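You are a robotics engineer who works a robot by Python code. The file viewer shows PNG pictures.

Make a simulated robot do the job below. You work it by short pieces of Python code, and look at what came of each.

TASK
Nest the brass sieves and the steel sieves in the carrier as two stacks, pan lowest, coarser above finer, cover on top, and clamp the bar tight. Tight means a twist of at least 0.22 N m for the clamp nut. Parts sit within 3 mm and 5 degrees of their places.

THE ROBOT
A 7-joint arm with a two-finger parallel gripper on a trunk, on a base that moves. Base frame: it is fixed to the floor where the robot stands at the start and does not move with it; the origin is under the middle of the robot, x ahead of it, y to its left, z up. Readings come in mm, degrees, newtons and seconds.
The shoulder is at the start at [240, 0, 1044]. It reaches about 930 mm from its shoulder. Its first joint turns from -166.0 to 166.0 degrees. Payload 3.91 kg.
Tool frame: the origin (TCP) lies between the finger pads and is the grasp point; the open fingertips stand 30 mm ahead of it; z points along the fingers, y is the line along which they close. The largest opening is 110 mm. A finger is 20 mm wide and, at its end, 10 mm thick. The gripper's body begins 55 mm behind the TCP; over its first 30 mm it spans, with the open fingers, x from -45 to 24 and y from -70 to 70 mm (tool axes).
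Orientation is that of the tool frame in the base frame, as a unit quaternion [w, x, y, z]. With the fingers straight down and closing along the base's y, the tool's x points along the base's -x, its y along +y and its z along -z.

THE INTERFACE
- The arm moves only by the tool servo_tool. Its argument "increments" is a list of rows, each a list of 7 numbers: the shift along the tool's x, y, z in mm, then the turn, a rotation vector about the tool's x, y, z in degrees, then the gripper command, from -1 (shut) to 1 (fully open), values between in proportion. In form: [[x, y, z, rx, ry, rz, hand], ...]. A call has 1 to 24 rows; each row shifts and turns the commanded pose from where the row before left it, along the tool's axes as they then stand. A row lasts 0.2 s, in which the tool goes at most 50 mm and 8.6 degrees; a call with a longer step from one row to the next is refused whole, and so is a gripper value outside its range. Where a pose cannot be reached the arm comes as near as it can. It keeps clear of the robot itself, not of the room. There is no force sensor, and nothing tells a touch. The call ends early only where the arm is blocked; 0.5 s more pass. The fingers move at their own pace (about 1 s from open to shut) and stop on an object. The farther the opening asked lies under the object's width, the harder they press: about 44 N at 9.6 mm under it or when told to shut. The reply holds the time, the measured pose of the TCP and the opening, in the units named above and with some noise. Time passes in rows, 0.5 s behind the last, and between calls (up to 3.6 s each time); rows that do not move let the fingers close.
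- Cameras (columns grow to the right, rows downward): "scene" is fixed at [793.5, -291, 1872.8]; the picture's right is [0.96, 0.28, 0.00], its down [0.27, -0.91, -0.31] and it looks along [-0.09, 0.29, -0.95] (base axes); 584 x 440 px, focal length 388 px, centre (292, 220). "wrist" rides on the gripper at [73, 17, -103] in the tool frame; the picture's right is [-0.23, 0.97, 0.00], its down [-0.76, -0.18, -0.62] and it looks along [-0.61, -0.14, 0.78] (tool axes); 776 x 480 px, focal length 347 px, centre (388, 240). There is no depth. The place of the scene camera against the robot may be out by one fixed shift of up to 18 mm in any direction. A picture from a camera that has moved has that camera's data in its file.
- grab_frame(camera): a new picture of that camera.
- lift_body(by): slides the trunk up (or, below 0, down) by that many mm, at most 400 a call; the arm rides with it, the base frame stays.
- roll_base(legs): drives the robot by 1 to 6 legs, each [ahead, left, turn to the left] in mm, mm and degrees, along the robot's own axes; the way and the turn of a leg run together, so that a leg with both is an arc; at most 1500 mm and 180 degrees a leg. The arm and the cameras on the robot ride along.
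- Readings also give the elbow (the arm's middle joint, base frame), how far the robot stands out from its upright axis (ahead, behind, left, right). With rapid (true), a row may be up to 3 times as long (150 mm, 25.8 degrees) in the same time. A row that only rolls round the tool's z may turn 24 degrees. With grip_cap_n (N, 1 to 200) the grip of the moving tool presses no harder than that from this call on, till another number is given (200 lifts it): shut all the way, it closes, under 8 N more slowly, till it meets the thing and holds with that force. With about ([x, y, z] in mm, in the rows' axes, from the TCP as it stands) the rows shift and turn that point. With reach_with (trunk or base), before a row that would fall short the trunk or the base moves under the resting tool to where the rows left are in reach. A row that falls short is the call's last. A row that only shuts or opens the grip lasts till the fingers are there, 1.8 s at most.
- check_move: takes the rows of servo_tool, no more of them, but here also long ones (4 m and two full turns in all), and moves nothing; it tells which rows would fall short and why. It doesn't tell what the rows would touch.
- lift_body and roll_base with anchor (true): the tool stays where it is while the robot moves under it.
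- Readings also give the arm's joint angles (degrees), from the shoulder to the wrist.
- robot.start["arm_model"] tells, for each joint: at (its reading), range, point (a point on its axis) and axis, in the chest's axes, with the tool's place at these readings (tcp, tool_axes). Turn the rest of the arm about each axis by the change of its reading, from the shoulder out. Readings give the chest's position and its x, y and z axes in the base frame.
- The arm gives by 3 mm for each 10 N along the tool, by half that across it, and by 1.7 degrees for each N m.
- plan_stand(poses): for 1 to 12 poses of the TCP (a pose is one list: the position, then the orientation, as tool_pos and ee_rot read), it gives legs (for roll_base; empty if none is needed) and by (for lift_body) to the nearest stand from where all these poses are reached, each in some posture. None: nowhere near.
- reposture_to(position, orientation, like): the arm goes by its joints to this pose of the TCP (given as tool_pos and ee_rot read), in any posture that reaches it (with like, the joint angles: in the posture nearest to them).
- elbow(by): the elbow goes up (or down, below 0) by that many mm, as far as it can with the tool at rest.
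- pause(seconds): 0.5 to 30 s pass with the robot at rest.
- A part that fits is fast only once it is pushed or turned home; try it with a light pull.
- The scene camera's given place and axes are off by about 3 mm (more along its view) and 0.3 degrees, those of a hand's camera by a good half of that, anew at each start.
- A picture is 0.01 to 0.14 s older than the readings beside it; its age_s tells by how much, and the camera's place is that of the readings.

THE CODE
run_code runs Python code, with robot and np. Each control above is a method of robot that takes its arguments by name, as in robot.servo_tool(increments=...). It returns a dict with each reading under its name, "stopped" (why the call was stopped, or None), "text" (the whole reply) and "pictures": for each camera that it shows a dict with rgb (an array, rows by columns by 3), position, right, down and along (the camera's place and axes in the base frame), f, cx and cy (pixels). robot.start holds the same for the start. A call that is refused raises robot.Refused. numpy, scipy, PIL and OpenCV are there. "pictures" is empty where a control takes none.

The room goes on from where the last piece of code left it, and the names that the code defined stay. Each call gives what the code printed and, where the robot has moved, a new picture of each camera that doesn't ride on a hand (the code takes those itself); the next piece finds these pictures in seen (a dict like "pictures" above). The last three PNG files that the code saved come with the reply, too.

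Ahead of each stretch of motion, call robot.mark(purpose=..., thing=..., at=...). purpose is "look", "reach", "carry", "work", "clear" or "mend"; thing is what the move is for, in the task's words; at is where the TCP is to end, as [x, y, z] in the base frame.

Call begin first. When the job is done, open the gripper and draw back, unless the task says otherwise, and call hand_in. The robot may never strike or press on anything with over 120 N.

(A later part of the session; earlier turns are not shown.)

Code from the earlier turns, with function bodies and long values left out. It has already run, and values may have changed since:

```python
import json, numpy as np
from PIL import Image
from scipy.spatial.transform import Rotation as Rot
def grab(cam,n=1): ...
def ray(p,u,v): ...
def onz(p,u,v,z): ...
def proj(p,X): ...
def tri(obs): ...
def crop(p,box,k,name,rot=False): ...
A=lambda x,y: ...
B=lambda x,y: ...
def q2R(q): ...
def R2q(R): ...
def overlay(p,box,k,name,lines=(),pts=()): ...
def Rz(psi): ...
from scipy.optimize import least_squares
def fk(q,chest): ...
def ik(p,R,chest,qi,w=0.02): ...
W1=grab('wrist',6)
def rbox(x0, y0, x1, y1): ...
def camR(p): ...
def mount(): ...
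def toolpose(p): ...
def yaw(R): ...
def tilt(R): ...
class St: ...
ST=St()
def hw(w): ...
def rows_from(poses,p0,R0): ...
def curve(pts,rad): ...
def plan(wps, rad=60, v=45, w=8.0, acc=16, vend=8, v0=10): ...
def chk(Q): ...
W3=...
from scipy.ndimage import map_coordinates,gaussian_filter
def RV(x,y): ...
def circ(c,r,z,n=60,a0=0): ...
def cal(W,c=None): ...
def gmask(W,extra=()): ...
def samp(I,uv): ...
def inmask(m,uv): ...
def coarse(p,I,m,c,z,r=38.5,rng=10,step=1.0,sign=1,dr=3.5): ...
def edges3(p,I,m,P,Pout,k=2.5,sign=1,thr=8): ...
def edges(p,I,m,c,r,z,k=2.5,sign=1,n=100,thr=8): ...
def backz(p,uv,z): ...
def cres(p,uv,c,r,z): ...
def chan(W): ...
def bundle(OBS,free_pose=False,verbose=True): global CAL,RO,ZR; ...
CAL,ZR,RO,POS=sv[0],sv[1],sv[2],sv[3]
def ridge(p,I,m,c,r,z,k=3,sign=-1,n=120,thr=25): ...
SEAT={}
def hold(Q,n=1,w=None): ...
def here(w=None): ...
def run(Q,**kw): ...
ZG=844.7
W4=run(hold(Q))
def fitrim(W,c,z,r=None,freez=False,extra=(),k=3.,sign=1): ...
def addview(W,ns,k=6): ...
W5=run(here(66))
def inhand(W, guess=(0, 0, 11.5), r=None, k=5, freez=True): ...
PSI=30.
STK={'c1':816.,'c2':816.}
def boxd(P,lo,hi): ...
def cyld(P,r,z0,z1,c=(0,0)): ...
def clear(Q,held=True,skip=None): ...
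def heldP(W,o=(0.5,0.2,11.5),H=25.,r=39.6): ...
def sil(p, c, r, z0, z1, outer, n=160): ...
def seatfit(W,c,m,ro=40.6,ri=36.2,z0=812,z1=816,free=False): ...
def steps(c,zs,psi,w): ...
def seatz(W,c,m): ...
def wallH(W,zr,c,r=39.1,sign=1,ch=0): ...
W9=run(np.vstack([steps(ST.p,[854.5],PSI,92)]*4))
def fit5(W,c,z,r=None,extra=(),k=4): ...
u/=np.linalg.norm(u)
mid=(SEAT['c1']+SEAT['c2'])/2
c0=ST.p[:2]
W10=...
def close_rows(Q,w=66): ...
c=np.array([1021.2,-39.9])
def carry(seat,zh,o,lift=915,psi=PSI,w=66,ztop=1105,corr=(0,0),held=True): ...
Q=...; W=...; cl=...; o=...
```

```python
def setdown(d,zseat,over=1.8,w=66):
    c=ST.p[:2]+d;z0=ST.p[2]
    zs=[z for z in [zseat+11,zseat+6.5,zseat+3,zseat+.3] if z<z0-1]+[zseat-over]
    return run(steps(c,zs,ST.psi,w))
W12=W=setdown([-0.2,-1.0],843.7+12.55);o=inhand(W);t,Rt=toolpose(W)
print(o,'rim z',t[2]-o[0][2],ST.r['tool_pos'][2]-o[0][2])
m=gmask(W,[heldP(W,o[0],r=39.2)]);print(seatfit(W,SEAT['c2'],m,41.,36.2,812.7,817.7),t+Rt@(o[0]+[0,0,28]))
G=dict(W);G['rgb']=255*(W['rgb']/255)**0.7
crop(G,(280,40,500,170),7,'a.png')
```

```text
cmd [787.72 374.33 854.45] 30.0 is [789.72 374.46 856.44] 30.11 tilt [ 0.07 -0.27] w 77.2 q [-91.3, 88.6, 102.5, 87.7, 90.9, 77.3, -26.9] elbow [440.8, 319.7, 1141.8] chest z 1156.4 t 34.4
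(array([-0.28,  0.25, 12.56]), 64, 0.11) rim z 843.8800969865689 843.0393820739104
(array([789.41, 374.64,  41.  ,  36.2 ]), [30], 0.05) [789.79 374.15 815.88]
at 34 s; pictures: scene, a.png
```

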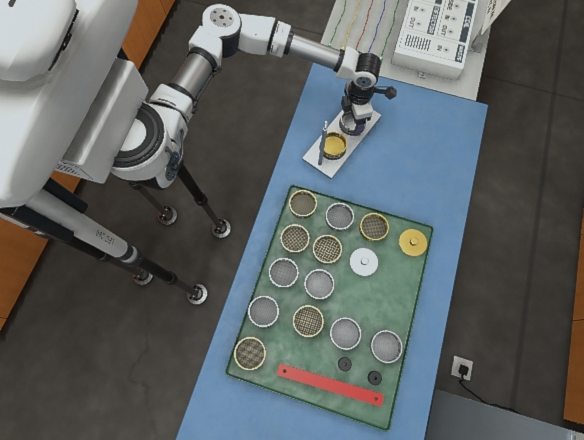

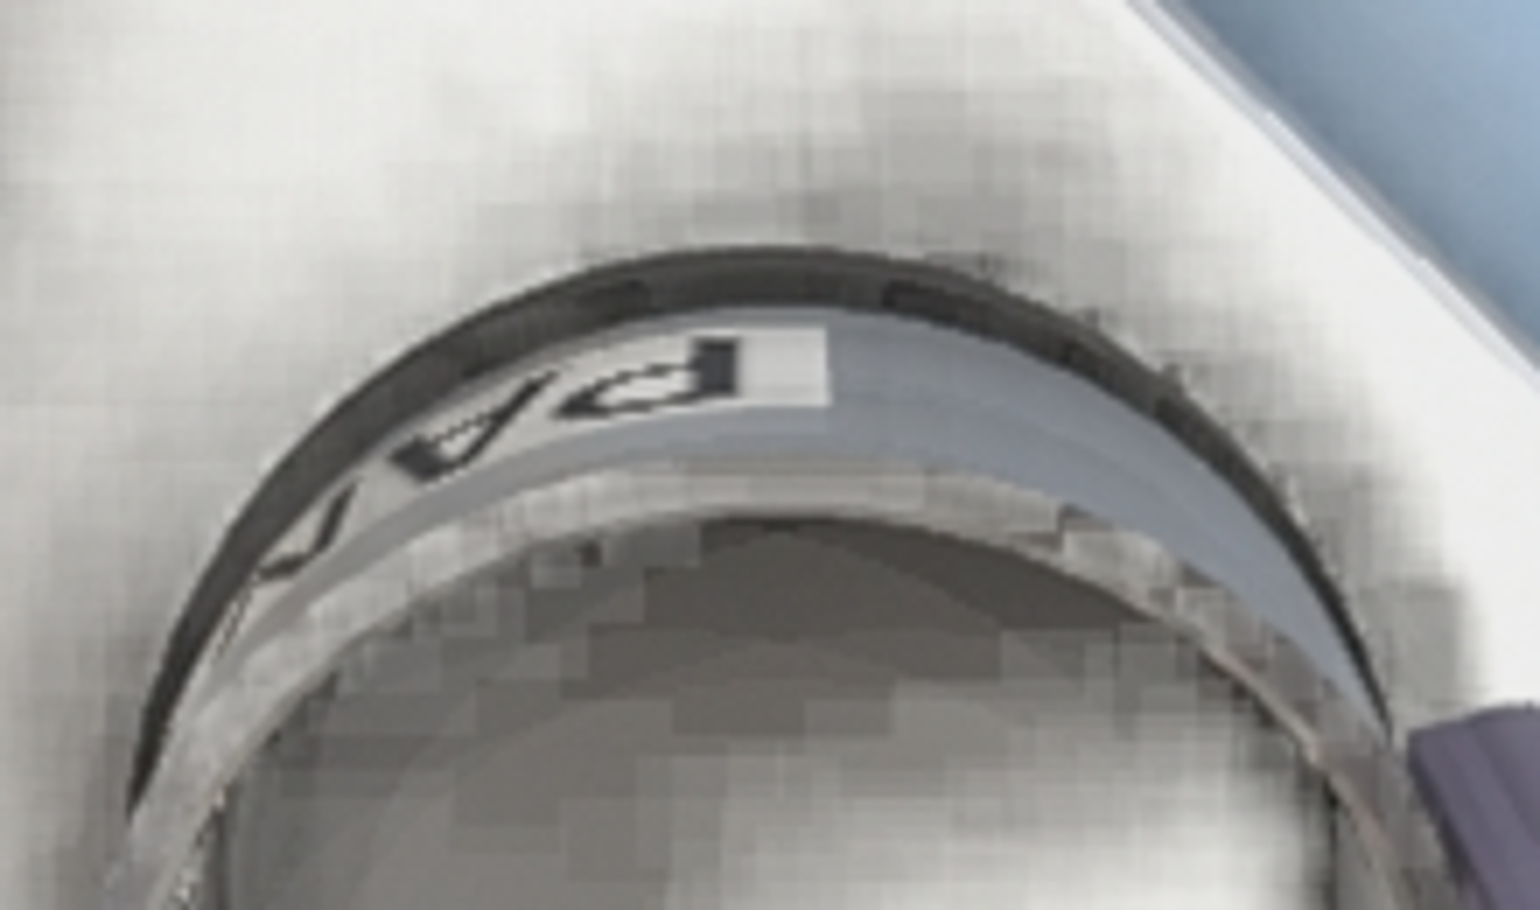

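```python
def unwrap(W,c,r,inner,zt=833.3):
    p=cal(W);a=np.radians(np.arange(0,540,0.36));a=-a if inner else a;z=zt-np.arange(0,25,0.25)
    P=np.stack([np.broadcast_to(c[0]+r*np.cos(a),(len(z),len(a))),np.broadcast_to(c[1]+r*np.sin(a),(len(z),len(a))),np.broadcast_to(z[:,None],(len(z),len(a)))],-1)
    uv=proj(p,P);im=np.stack([map_coordinates(W['rgb'][...,k].astype(float),[uv[...,1],uv[...,0]],order=3) for k in range(3)],-1)
    fac=((p['position'][:2]-P[...,:2])*(P[...,:2]-c)).sum(-1)>0
    im[fac==inner]=0;return im
rows=[unwrap(W3,POS[n],36,True) for n in ['s5','s3','s6']]+[unwrap(W10,POS['s1'],36,True)]+[unwrap(W3,POS[n],39.1,False) for n in ['s5','s3','s1']]+[unwrap(W4,POS['s5'],39.1,False),unwrap(W5,POS['s5'],39.1,False),unwrap(W1,POS['s2'],36,True),unwrap(W1,POS['s4'],36,True)]
Image.fromarray(np.clip(np.vstack(rows),0,255).astype(np.uint8)).save('a.png')
```

```text
at 34 s; pictures: a.png
```

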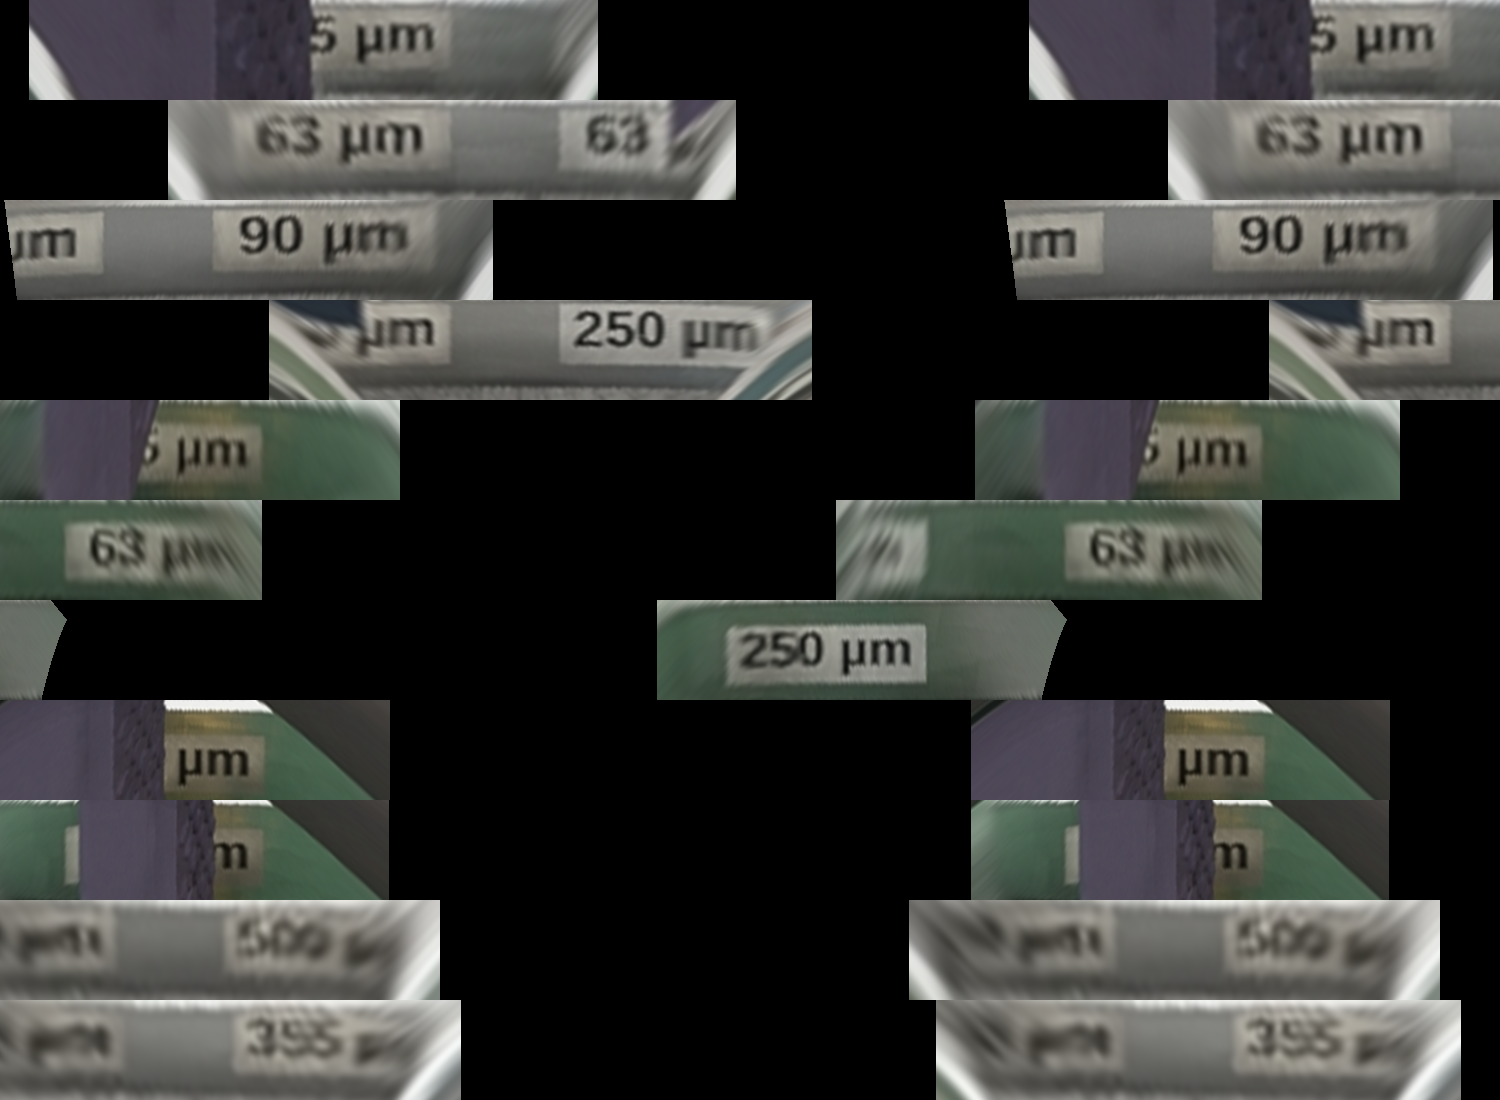

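```python
STK['c2']=843.7;SEAT['c2']=np.array([789.2,374.7])
u=SEAT['c2']-SEAT['c1'];u/=np.linalg.norm(u);mid=(SEAT['c1']+SEAT['c2'])/2;ROD=[mid-118*u,mid+118*u];nrm=np.array([u[1],-u[0]])
def smooth(Q):
    Q=np.vstack([here(),Q,Q[-1:],Q[-1:],Q[-1:]]);Qd=np.vstack([np.linspace(Q[i],Q[i+1],4,endpoint=False) for i in range(len(Q)-1)])
    for i in range(1,len(Qd)): Qd[i]=Qd[i-1]+(Qd[i]-Qd[i-1])*0.2
    return Qd
def plen(Q): return np.linalg.norm(np.diff(np.vstack([here(),Q])[:,:3],axis=0),axis=1).sum()
def best(make,opts,held,skip,need=14):
    C=sorted(((plen(Q),i,Q) for i,Q in enumerate(make(*o) for o in opts)),key=lambda x:x[0]);top=None
    for L,i,Q in C:
        cl=clear(Q,held=held,skip=skip)
        if cl[0]>=need: return Q,cl,opts[i]
        if top is None or cl[0]>top[1][0]: top=(Q,cl,opts[i])
    return top
def reachQ(seat,c,psi,zend,w=96,zk=965):
    c0=ST.p[:2].copy();d=(c-c0)/np.linalg.norm(c-c0)
    def mk(zt,L,side):
        via=c0+d*L+side*nrm
        return plan([(*c0,zt,ST.psi,94 if w>90 else ST.r['width']),(*via,zt+5,ST.psi,w),(*c,zk,psi,w),(*c,zend,psi,w)],rad=[50,70,45],v=48,vend=5,acc=14)
    return best(mk,[(zt,L,s) for zt in (1070,1085,1100,1115) for L in ((60,110) if seat=='c1' else (110,190)) for s in (0,35,70)],False,seat)
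def carryQ(seat,c,zh,psi=PSI,w=66,lift=920):
    c0=ST.p[:2].copy();d=(c0-c)/np.linalg.norm(c-c0)
    def mk(zt,L,side):
        via=c+d*L+side*nrm
        return plan([(*c0,lift,ST.psi,w),(*via,zt+5,psi,w),(*c,zt,psi,w),(*c,zh,psi,w)],rad=[45,80,40],v=48,vend=5,acc=14)
    return best(mk,[(zt,L,s) for zt in (1085,1100,1115,1130) for L in ((70,120) if seat=='c1' else (120,200)) for s in (0,35,70)],True,seat)
LAB=dict(b1='brass sieve 1 mm',b2='brass sieve 1.4 mm',b6='brass sieve 2 mm',b3='brass sieve 2.8 mm',b5='brass sieve 4 mm',b4='brass sieve 5.6 mm',s3='steel sieve 63 µm',s6='steel sieve 90 µm',s5='steel sieve 125 µm',s1='steel sieve 250 µm',s4='steel sieve 355 µm',s2='steel sieve 500 µm')
def letgo(thing,w=92):
    robot.mark(purpose='clear',thing=thing,at=[float(x) for x in ST.p])
    return run(here(w),quiet=True)
def fetch(seat,n,psi=45,zg=ZG):
    c=POS[n];robot.mark(purpose='reach',thing=LAB[n],at=[float(c[0]),float(c[1]),zg])
    Q,cl,op=reachQ(seat,c,psi,zg);sm=smooth(Q);low=sm[(sm[:,2]<868)&(np.linalg.norm(sm[:,:2]-c,axis=1)<100)]
    lat=np.linalg.norm(low[:,:2]-c,axis=1).max();ck=chk(Q);print(len(Q),cl,op,'lat',round(lat,1),ck)
    assert cl[0]>11 and lat<3.5 and 'every' in ck
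    if len(Q)>23:
        Q1,cl,op=reachQ(seat,c,psi,895);assert len(Q1)<=24 and cl[0]>11
        ST.Wh=run(Q1);Q=plan([(*c,zg,psi,96)],vend=5)
    W=run(hold(hold(Q),1,66)) if len(Q)<=22 else (run(Q,quiet=True),run(here(66)))[1]
    o=inhand(W);print('in hand',o);crop(W,(0,0,776,330),1.5,'a.png',rot=True);return o[0]
W=letgo('steel pan');print(W['w'],fit5(W,SEAT['c2'],843.7))
o=fetch('c2','b1')
```

```text
91.9 (array([787.42, 374.04, 841.89,  -2.9 ,  -1.04]), 98, 0.15)
20 (np.float64(16.0), 'f2', array([ 784.,  157., 1081.])) (1115, 190, 70) lat 1.1 every row is in reach
cmd [715.48  74.37 844.7 ] 45.0 is [715.66  73.23 845.65] 44.98 tilt [ 0.1  -0.25] w 76.7 q [-84.2, 97.5, 113.4, 134.9, 101.7, 68.1, -96.5] elbow [483.8, 312.5, 1189.8] chest z 1156.8 t 40.2
in hand (array([-1.32,  0.24, 11.05]), 82, 0.1)
at 40 s; pictures: scene, a.png
```

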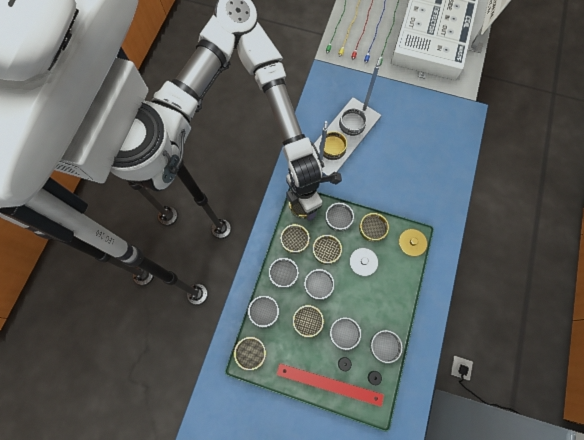

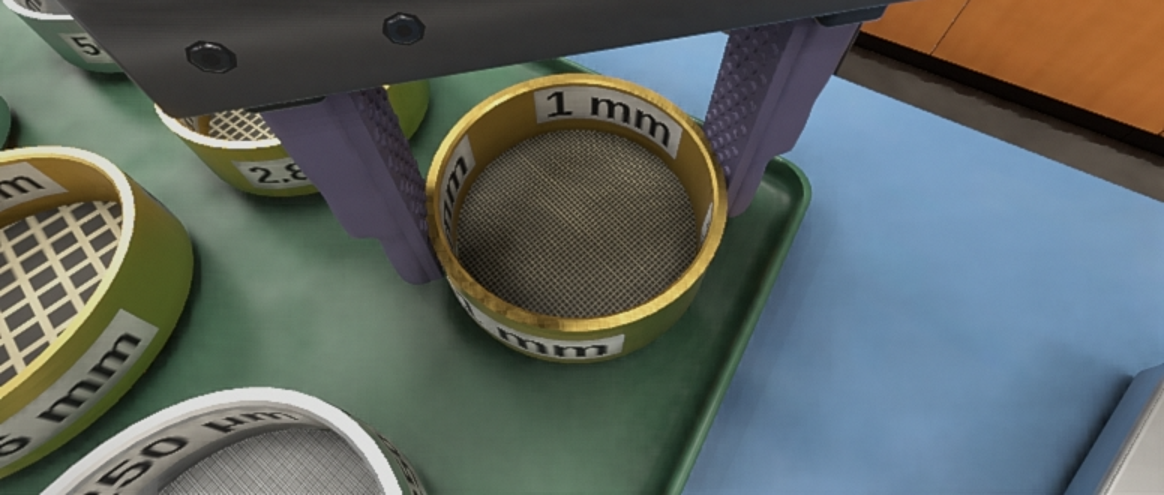

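```python
PITCH=25.
CORR={'c1':np.array([-1.3,0.3]),'c2':np.array([-1.3,-0.2])}
def bring(seat,n,o,gap=22):
    zs=STK[seat]+PITCH+o[2];c=SEAT[seat]-(Rz(PSI)@[o[0],o[1],0])[:2]+CORR[seat]
    robot.mark(purpose='carry',thing=LAB[n],at=[float(c[0]),float(c[1]),float(zs)])
    Q,cl,op=carryQ(seat,c,zs+gap);ck=chk(Q);print(len(Q),cl,op,ck)
    assert cl[0]>11 and 'every' in ck
    return run(hold(Q) if len(Q)!=24 else Q)
W=W13=bring('c1','b1',o);o2=inhand(W,o);print(o2)
p=cal(W);t,Rt=toolpose(W)
overlay(p,(280,40,500,170),7,'a.png',[(circ(SEAT['c1'],39.15,843.7),'red'),(circ(SEAT['c1'],36,843.7),'cyan')])
overlay(p,(0,0,776,330),2,'b.png',[(circ(SEAT['c2'],39.15,843.7),'red')])
print(fit5(W,SEAT['c2'],843.7))
```

```text
17 (np.float64(15.4), 'held', array([ 756.,  268., 1082.])) (1130, 70, 70) every row is in reach
cmd [750.92 279.17 901.75] 30.0 is [752.11 280.26 902.81] 30.17 tilt [-0.11 -0.02] w 76.7 q [-97.9, 93.3, 99.7, 110.2, 90.0, 79.8, -42.2] elbow [398.9, 320.9, 1171.0] chest z 1156.0 t 43.9
(array([-1.2 ,  0.17, 10.93]), 62, 0.2)
(array([788.16, 375.19, 841.74,   0.72,   0.35]), 70, 0.1)
at 44 s; pictures: scene, a.png, b.png
```

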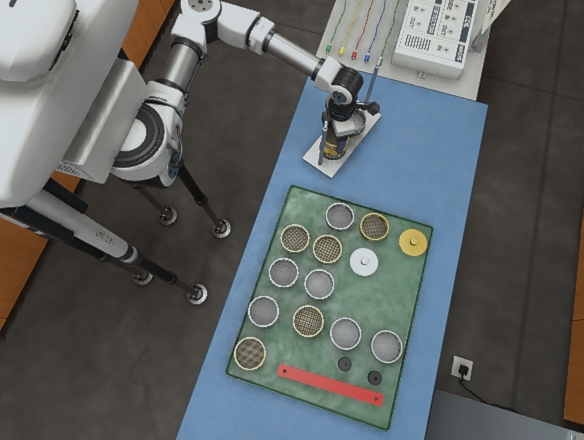

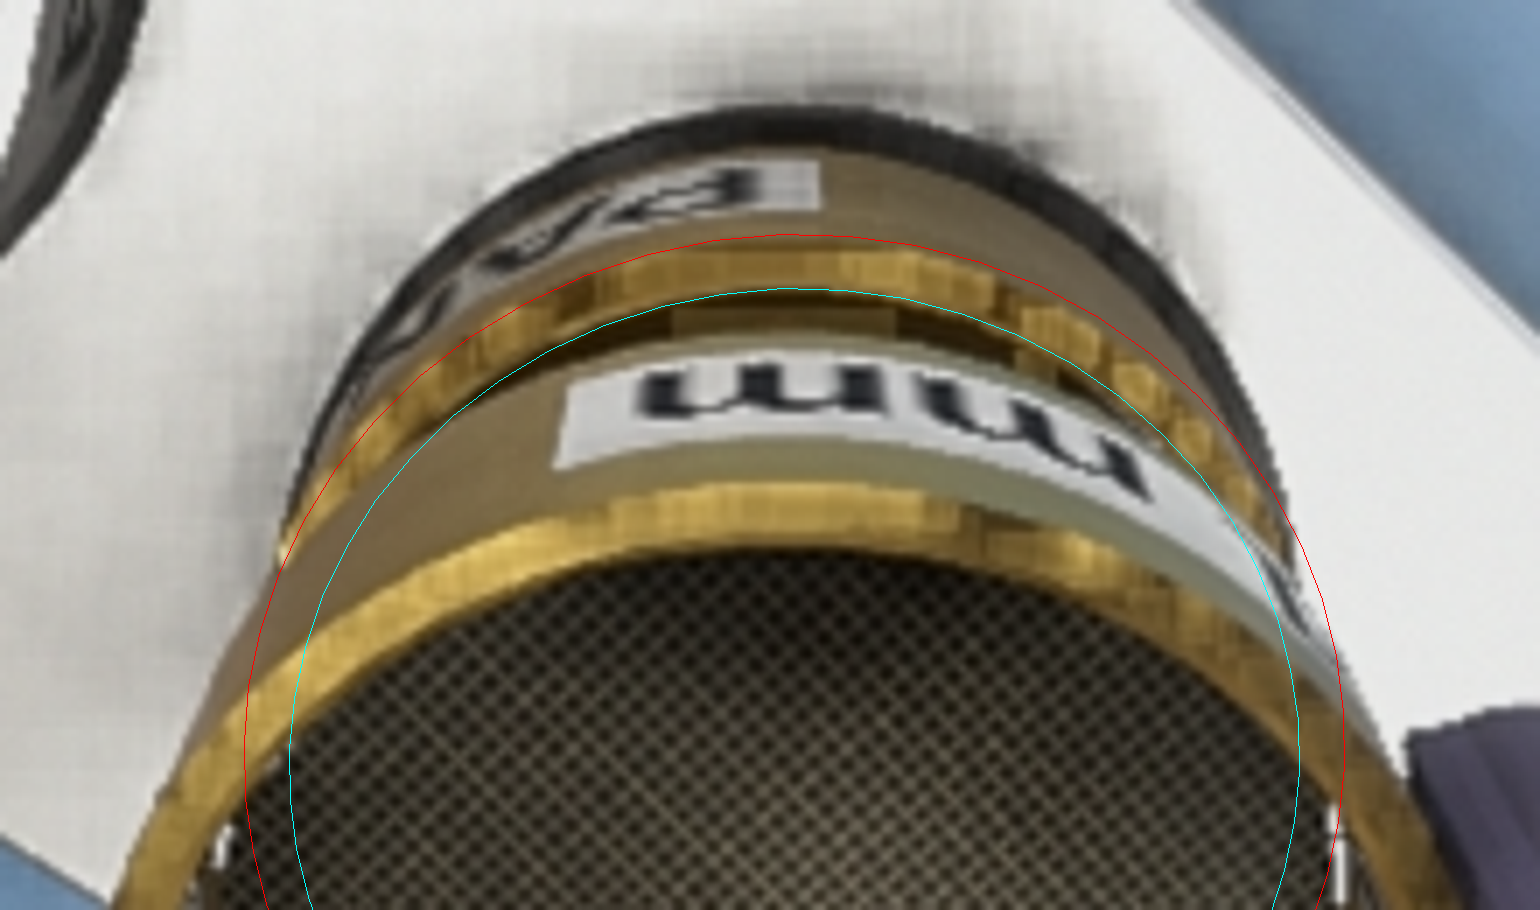

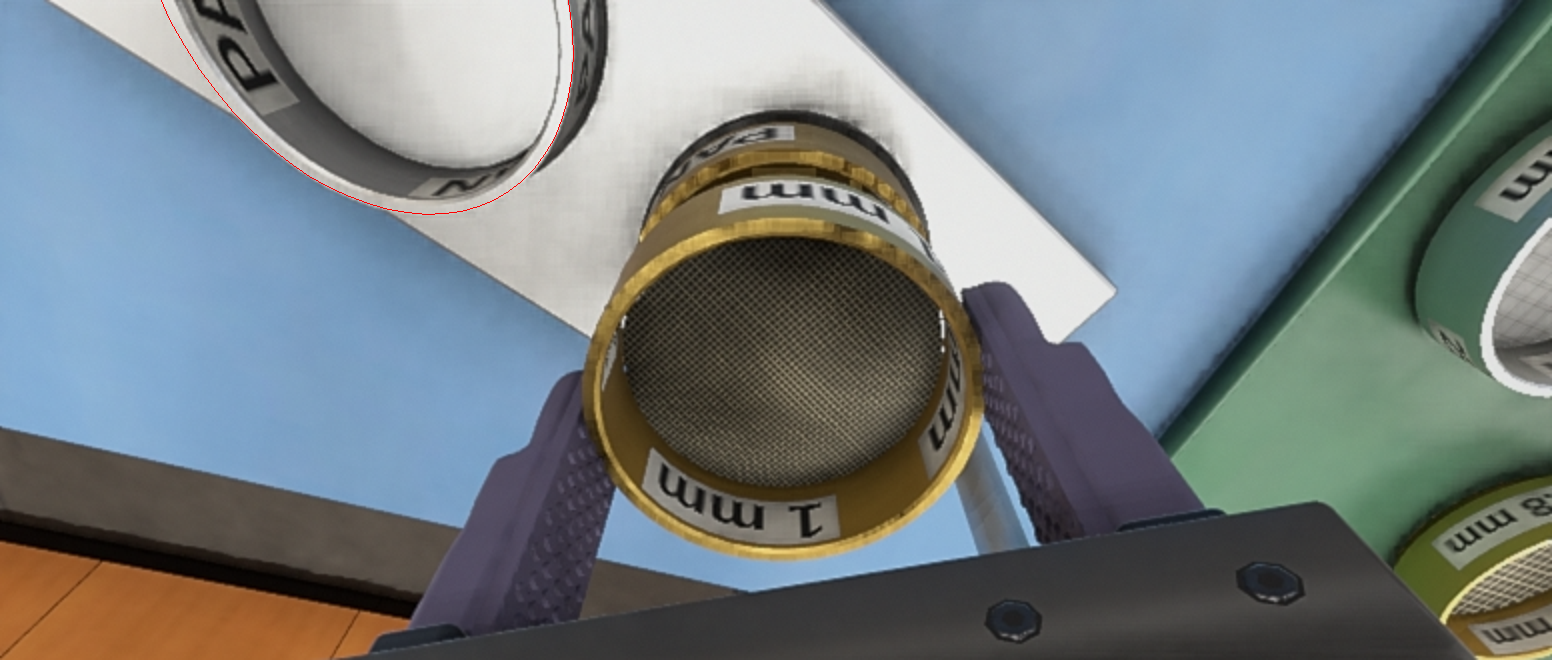

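```python
def target(W,c,z,o,rng=3.,extra=(),circles=None,show=True,H=25.,hr=39.4):
    p=cal(W);t,Rt=toolpose(W);m=gmask(W,[heldP(W,o,H=H,r=hr)]+list(extra))
    I=np.stack([gaussian_filter(np.sqrt(W['rgb'][...,k].astype(float)),0.6) for k in range(3)],-1)
    circles=circles or [(39.05,0),(36.1,0),(39.05,-25)]
    def sc(cc):
        s=0
        for (r,dz),a in zip(circles,AS):
            if len(a)<5: continue
            e=np.stack([np.cos(a),np.sin(a),0*a],1);P=np.r_[cc,z+dz]+r*e
            u1=proj(p,P+.35*e);u0=proj(p,P-.35*e)
            g=np.sqrt(sum((samp(I[...,k],u1)-samp(I[...,k],u0))**2 for k in range(3)))
            s+=np.sqrt(g).sum()
        return s
    c=np.array(c,float)
    for rg,stp in [(rng,.4),(.5,.1)]:
        a=np.radians(np.arange(0,360,1.5));AS=[]
        for r,dz in circles:
            e=np.stack([np.cos(a),np.sin(a),0*a],1);P=np.r_[c,z+dz]+r*e
            ok=inmask(m,proj(p,P-(1.0 if stp>.2 else 0)*e))
            if dz<0: ok&=((p['position'][:2]-P[:,:2])*e[:,:2]).sum(1)>3
            AS.append(a[ok])
        g=np.arange(-rg,rg+.01,stp);S=np.array([[sc(c+[dx,dy]) for dy in g] for dx in g]);i,j=np.unravel_index(S.argmax(),S.shape);c=c+[g[i],g[j]]
    if show: overlay(p,(280,40,500,170),6,'b.png',[(circ(c,r,z+dz),'red') for r,dz in circles])
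    hc=t+Rt@(np.array(o)+[0,0,H+3])
    print('target',c,'held',hc,'n',[len(a) for a in AS],'d',c-hc[:2])
    return c-hc[:2]
d=target(W,SEAT['c1'],843.7,o)
```

```text
target [753.7 279.2] held [751.1  279.32 863.77] n [87, 66, 74] d [ 2.6  -0.12]
at 44 s; pictures: b.png
```

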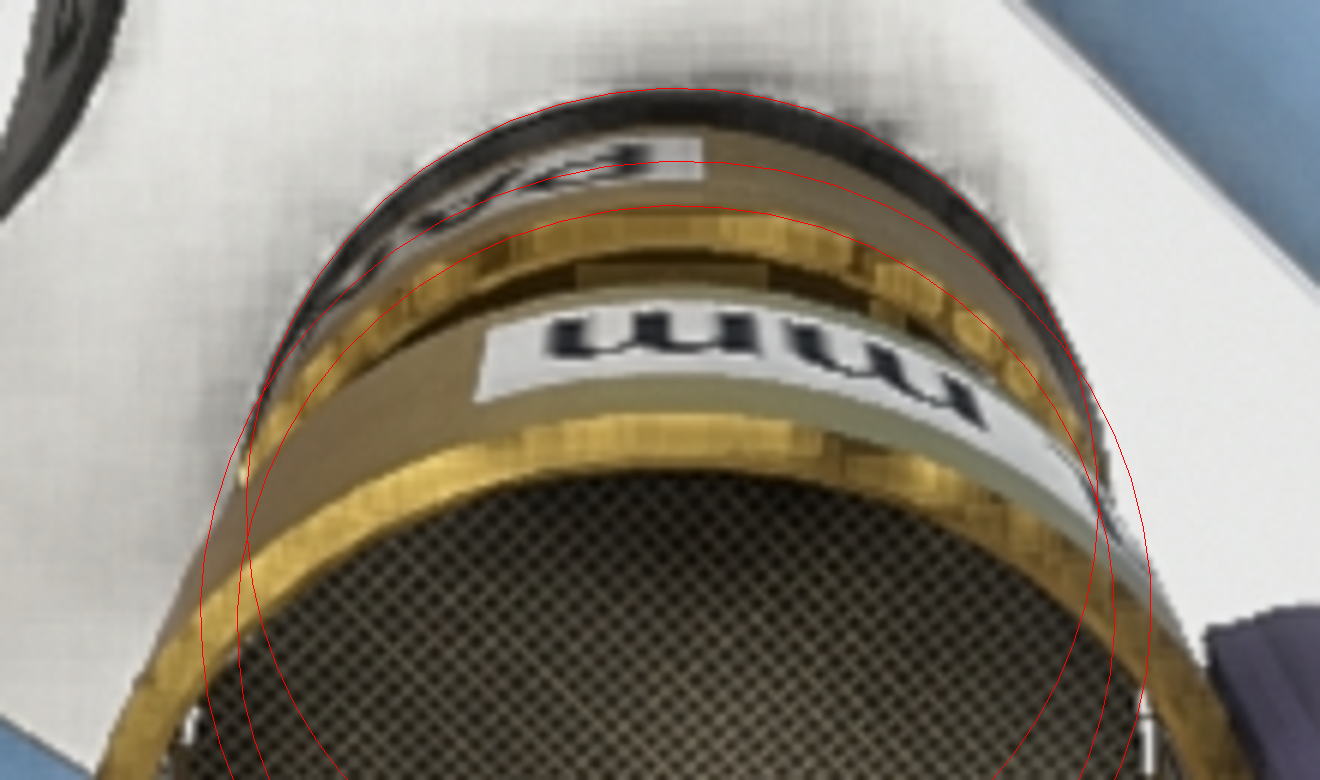

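```python
def stackcircles(z): return [(39.05,0),(36.1,0),(39.05,-25),(41.,812.7-z)]
d=target(W,SEAT['c1'],843.7,o,rng=2.,circles=stackcircles(843.7))
```

```text
target [750.8 278.1] held [751.1  279.32 863.77] n [69, 34, 76, 74] d [-0.3  -1.22]
at 44 s; pictures: b.png
```

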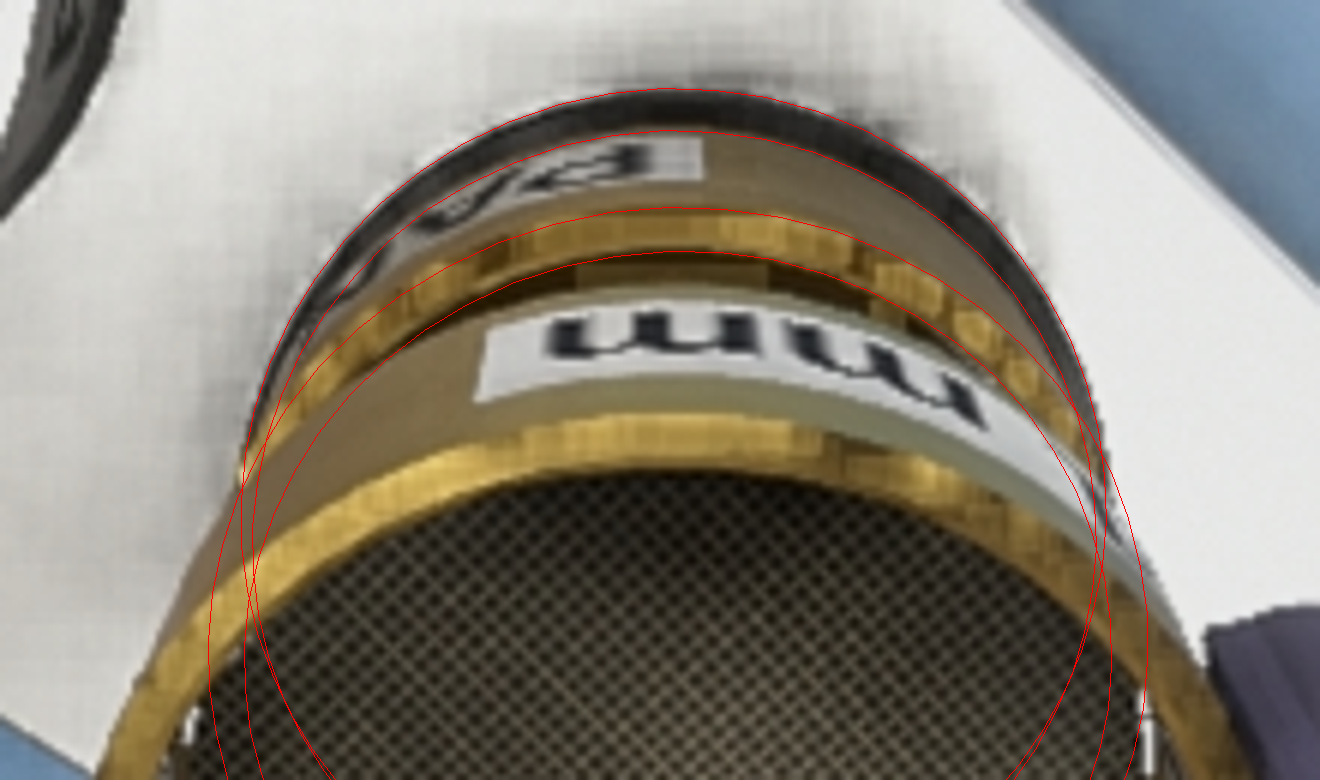

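```python
def nest(seat,d,o):
    zs=STK[seat]+PITCH+o[2]
    W=setdown(d,zs);t,Rt=toolpose(W);o2=inhand(W,o,k=2.5)[0]
    zr=(t[2]+ST.r['tool_pos'][2])/2-o2[2]
    print('in hand',o2,'rim z',round(t[2]-o2[2],1),round(ST.r['tool_pos'][2]-o2[2],1),'want',STK[seat]+PITCH,'xy',(t+Rt@o2)[:2])
    G=dict(W);G['rgb']=255*(W['rgb']/255)**0.8
    crop(G,(280,40,500,170),5,'c.png');return zr
zr=nest('c1',d,o)
```

```text
cmd [750.62 277.95 877.95] 30.0 is [751.4  277.6  880.01] 30.04 tilt [-0.18 -0.21] w 76.7 q [-97.5, 91.8, 101.9, 109.9, 92.3, 78.1, -42.6] elbow [401.7, 319.1, 1157.4] chest z 1156.1 t 45.3
in hand [-1.21  0.19 10.96] rim z 869.0 868.8 want 868.7 xy [750.48 276.8 ]
at 45 s; pictures: scene, c.png
```

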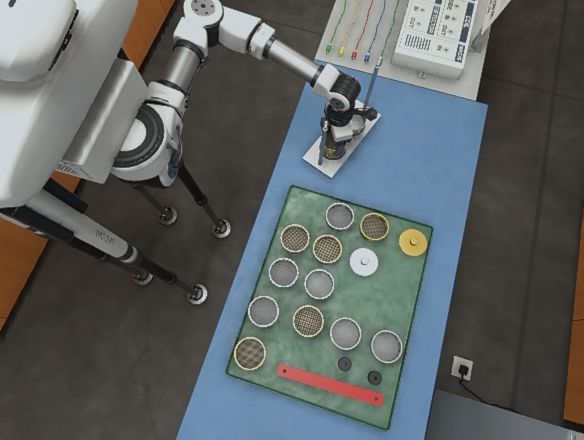

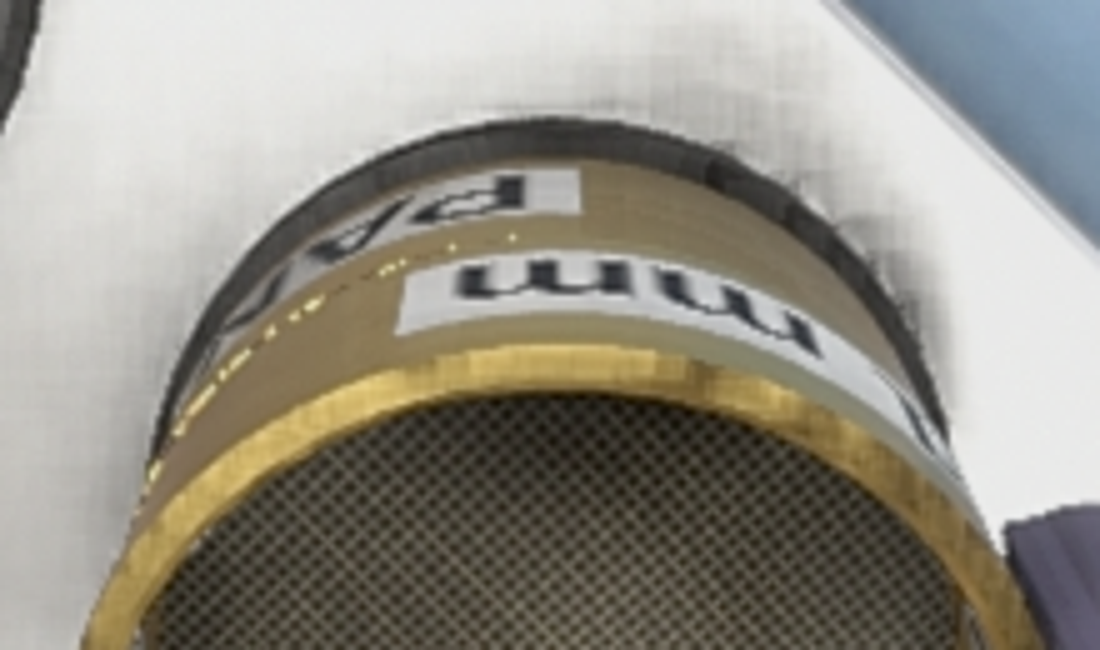

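```python
STK['c1']+=PITCH;letgo(LAB['b1'])
o=fetch('c1','s3')
W=bring('c2','s3',o);print(inhand(W,o,k=2.5))
d=target(W,SEAT['c2'],STK['c2'],o,rng=2.,circles=stackcircles(STK['c2']))
```

```text
19 (np.float64(16.7), 'f2', array([ 791.,  173., 1057.])) (1070, 60, 35) lat 1.9 every row is in reach
cmd [ 819.13 -134.18  844.7 ] 45.0 is [ 820.43 -133.52  844.96] 44.76 tilt [ 0.27 -0.32] w 77.1 q [-42.7, 97.4, 111.4, 118.1, 93.8, 67.7, -119.8] elbow [698.1, 179.1, 1189.7] chest z 1155.6 t 50.7
in hand (array([-1.56,  0.26, 11.76]), 80, 0.08)
20 (np.float64(17.8), 'wrist', array([789., 376., 917.])) (1085, 120, 0) every row is in reach
cmd [789.12 375.51 902.46] 30.0 is [788.93 374.94 902.9 ] 29.85 tilt [ 0.11 -0.05] w 77.1 q [-91.6, 93.1, 100.5, 88.7, 86.7, 79.5, -26.5] elbow [439.3, 321.5, 1169.3] chest z 1156.6 t 55.1
(array([-1.59,  0.25, 11.93]), 41, 0.12)
target [787.5 373.8] held [787.74 374.02 863.14] n [70, 39, 76, 73] d [-0.24 -0.22]
at 55 s; pictures: scene, a.png, b.png
```

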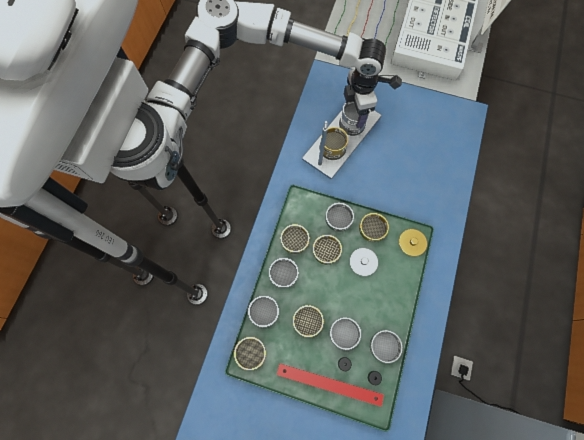

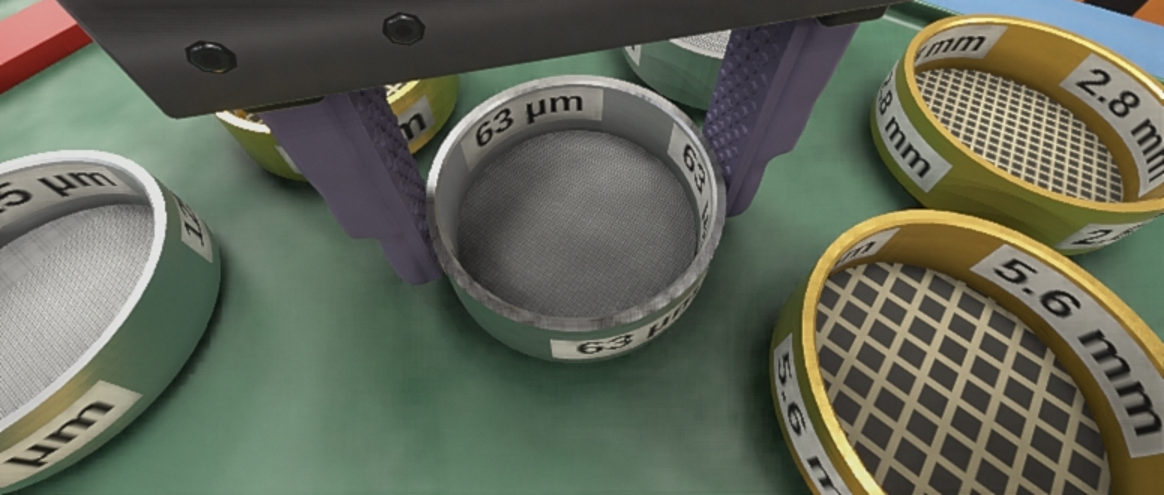

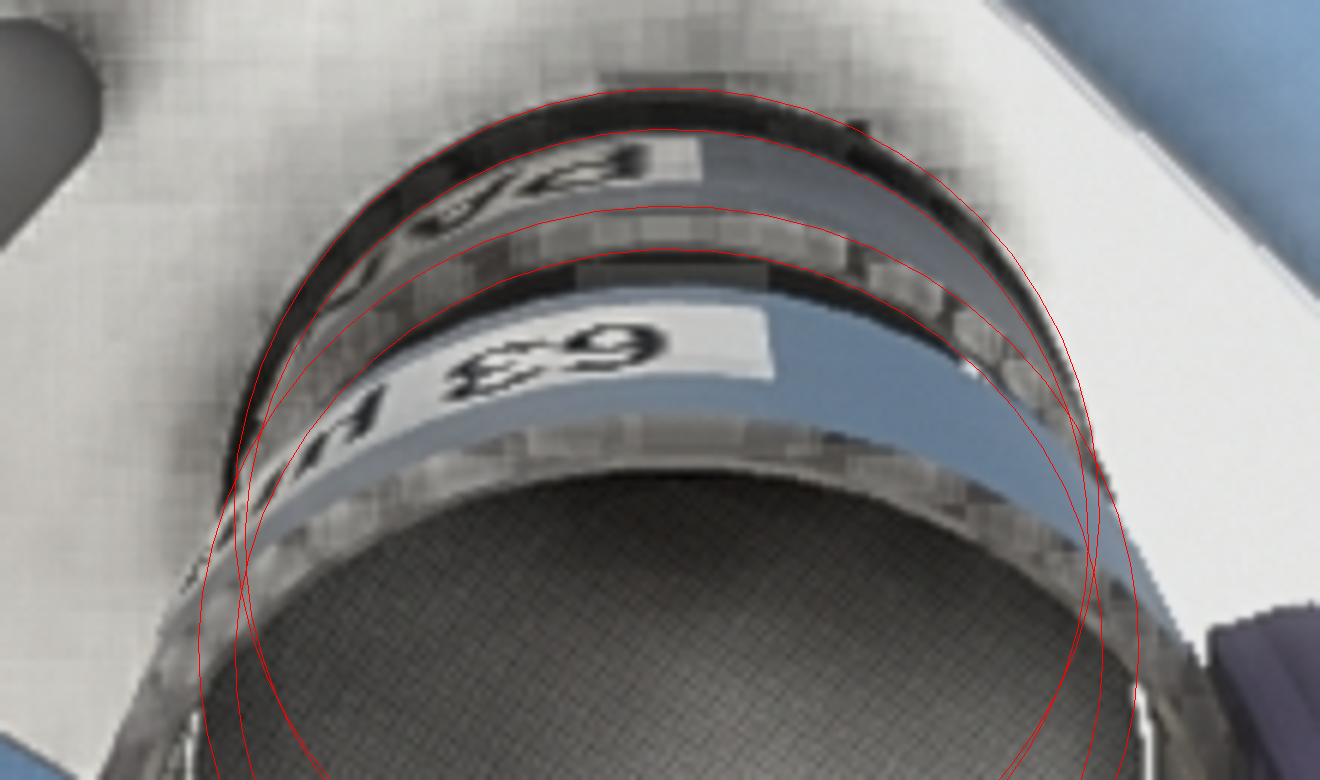

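```python
def aim(seat,o,W=None):
    W=ST.W if W is None else W
    t,Rt=toolpose(W);hc=(t+Rt@(np.array(o)+[0,0,28]))[:2]
    print('in hand now',inhand(W,o,k=2.5))
    return target(W,(SEAT[seat]+hc)/2,STK[seat],o,rng=2.,circles=stackcircles(STK[seat])[:4 if STK[seat]<850 else 3])
def cycle(seat,n,d,o,seat2,n2,psi=45):
    zr=nest(seat,d,o)
    assert abs(zr-STK[seat]-PITCH)<1.8,'not home'
    STK[seat]+=PITCH;letgo(LAB[n])
    o=fetch(seat,n2,psi)
    assert 75<ST.r['width']<79 and abs(o[0])<4 and abs(o[2]-11.5)<2.5
    bring(seat2,n2,o)
    return aim(seat2,o),o
d,o=cycle('c2','s3',d,o,'c1','b2')
```

```text
cmd [788.88 375.29 878.66] 30.0 is [790.64 374.52 880.07] 29.82 tilt [ 0.02 -0.34] w 77.1 q [-91.2, 91.4, 102.1, 88.2, 88.2, 77.7, -26.6] elbow [440.1, 322.8, 1160.7] chest z 1156.8 t 56.4
in hand [-1.56  0.25 11.87] rim z 868.2 867.9 want 868.7 xy [789.49 373.52]
17 (np.float64(18.1), 'wrist', array([789., 375., 879.])) (1070, 110, 0) lat 1.8 every row is in reach
cmd [925.02  63.19 844.7 ] 45.0 is [924.67  61.05 844.64] 45.12 tilt [0.19 0.07] w 76.8 q [-57.4, 92.6, 108.1, 95.9, 89.3, 71.8, -83.2] elbow [634.7, 244.6, 1160.4] chest z 1156.2 t 61.7
in hand (array([ 0.29,  0.23, 10.76]), 88, 0.11)
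15 (np.float64(15.6), 'box', array([752., 276., 985.])) (1085, 70, 35) every row is in reach
cmd [749.53 278.35 926.46] 30.0 is [750.17 277.78 925.79] 29.98 tilt [ 0.22 -0.1 ] w 76.8 q [-98.2, 97.4, 98.8, 111.3, 86.3, 79.1, -42.2] elbow [398.1, 318.1, 1198.8] chest z 1155.2 t 65.0
in hand now (array([ 0.3 ,  0.27, 10.83]), 73, 0.13)
target [748.41 276.94] held [750.61 277.88 887.04] n [51, 0, 75] d [-2.21 -0.94]
at 65 s; pictures: scene, c.png, a.png, b.png
```

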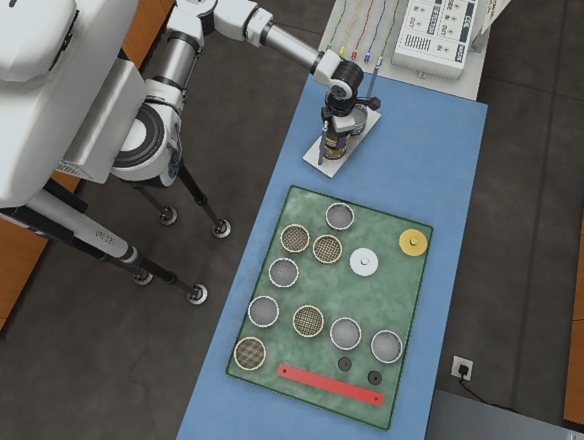

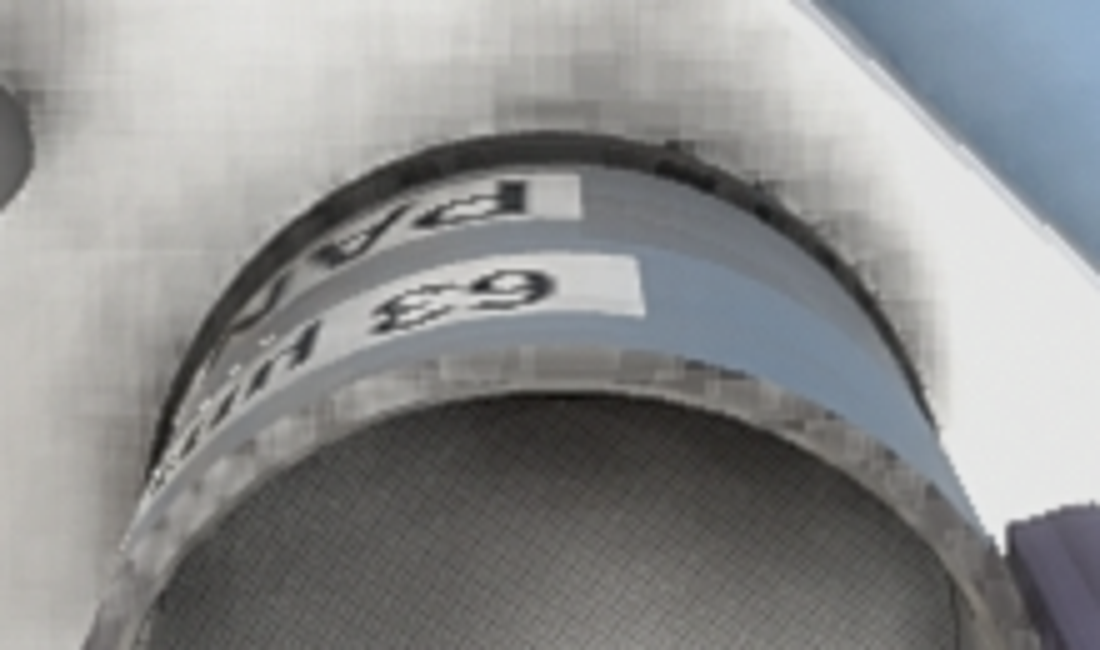

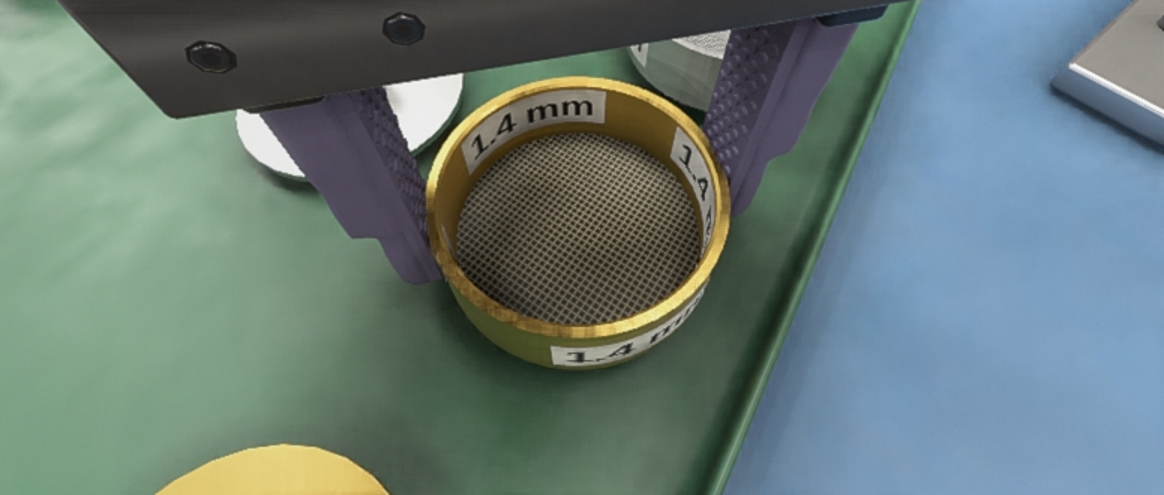

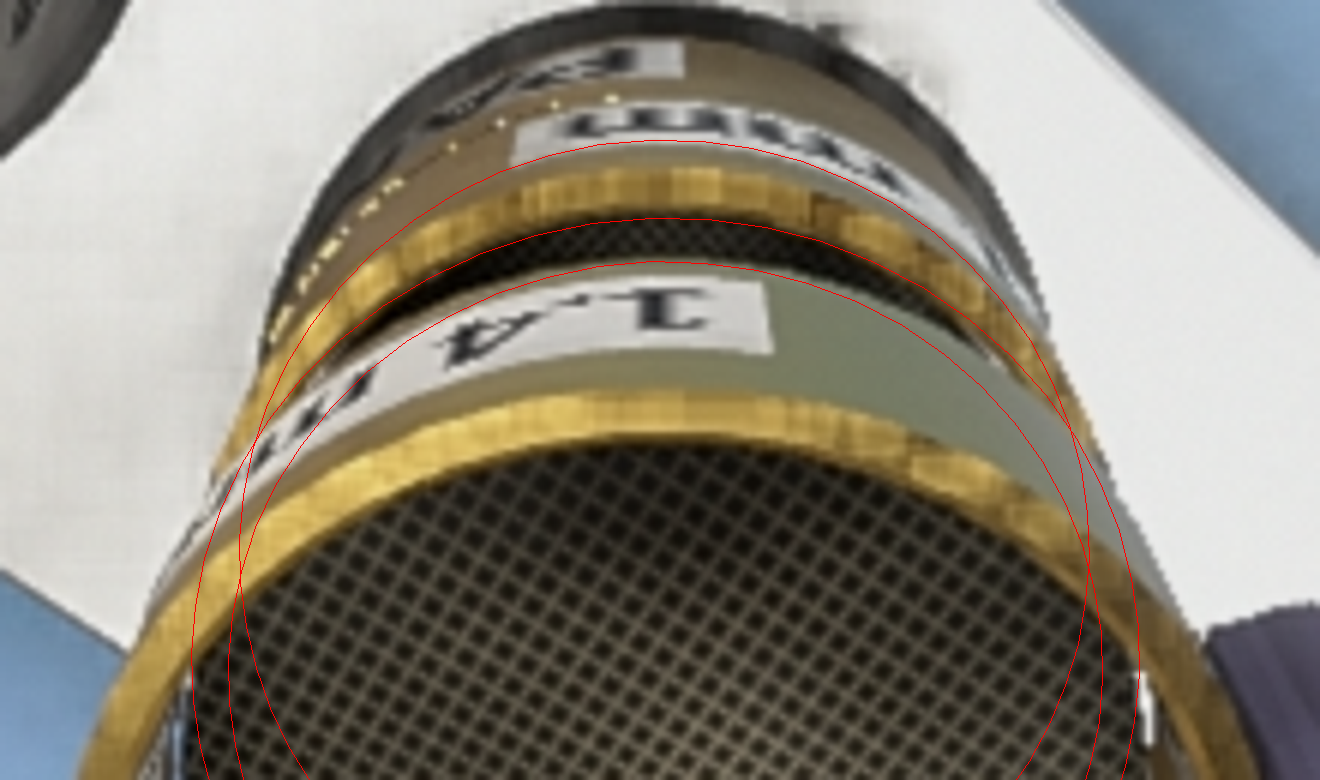

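```python
def target(W,c,z,o,rng=3.,H=25.,hr=39.4,show=True,ring=0.4):
    p=cal(W);t,Rt=toolpose(W);m=gmask(W,[heldP(W,o,H=H,r=hr)])
    I=gaussian_filter(np.sqrt(W['rgb'][...,0].astype(float)),0.6)
    circles=[(39.05,0,-1.),(36.1,0,1.5),(41.,812.7-z,ring)]
    def sc(cc):
        s=0
        for (r,dz,sg),a in zip(circles,AS):
            if len(a)<5: continue
            e=np.stack([np.cos(a),np.sin(a),0*a],1);P=np.r_[cc,z+dz]+r*e
            g=samp(I,proj(p,P+.4*e))-samp(I,proj(p,P-.4*e))
            s+=sg*(np.sign(g)*np.abs(g)**.7).sum()
        return s
    c=np.array(c,float)
    for rg,stp in [(rng,.4),(.5,.1)]:
        a=np.radians(np.arange(0,360,1.5));AS=[]
        for r,dz,sg in circles:
            e=np.stack([np.cos(a),np.sin(a),0*a],1);P=np.r_[c,z+dz]+r*e
            ok=inmask(m,proj(p,P))&(((p['position'][:2]-P[:,:2])*e[:,:2]).sum(1)>0)
            AS.append(a[ok])
        g=np.arange(-rg,rg+.01,stp);S=np.array([[sc(c+[dx,dy]) for dy in g] for dx in g]);i,j=np.unravel_index(S.argmax(),S.shape);c=c+[g[i],g[j]]
    if show: overlay(p,(280,20,500,160),5,'b.png',[(circ(c,r,z+dz),'red') for r,dz,_ in circles])
    hc=t+Rt@(np.array(o)+[0,0,H+3])
    print('target',c,'held',hc,'n',[len(a) for a in AS],'d',c-hc[:2])
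    return c-hc[:2]
def aim(seat,o,W=None):
    W=ST.W if W is None else W
    t,Rt=toolpose(W);hc=(t+Rt@(np.array(o)+[0,0,28]))[:2]
    print('in hand now',inhand(W,o,k=2.5))
    return target(W,(SEAT[seat]+hc)/2,STK[seat],o,rng=2.8)
target(W13,SEAT['c1'],843.7,[-1.3,.24,11.05],show=False)
d=aim('c1',o)
```

```text
target [750.8 278.3] held [751.12 279.33 863.76] n [67, 32, 77] d [-0.32 -1.03]
in hand now (array([ 0.3 ,  0.27, 10.83]), 73, 0.13)
target [751.41 278.34] held [750.61 277.88 887.04] n [74, 43, 75] d [0.79 0.46]
at 65 s; pictures: b.png
```

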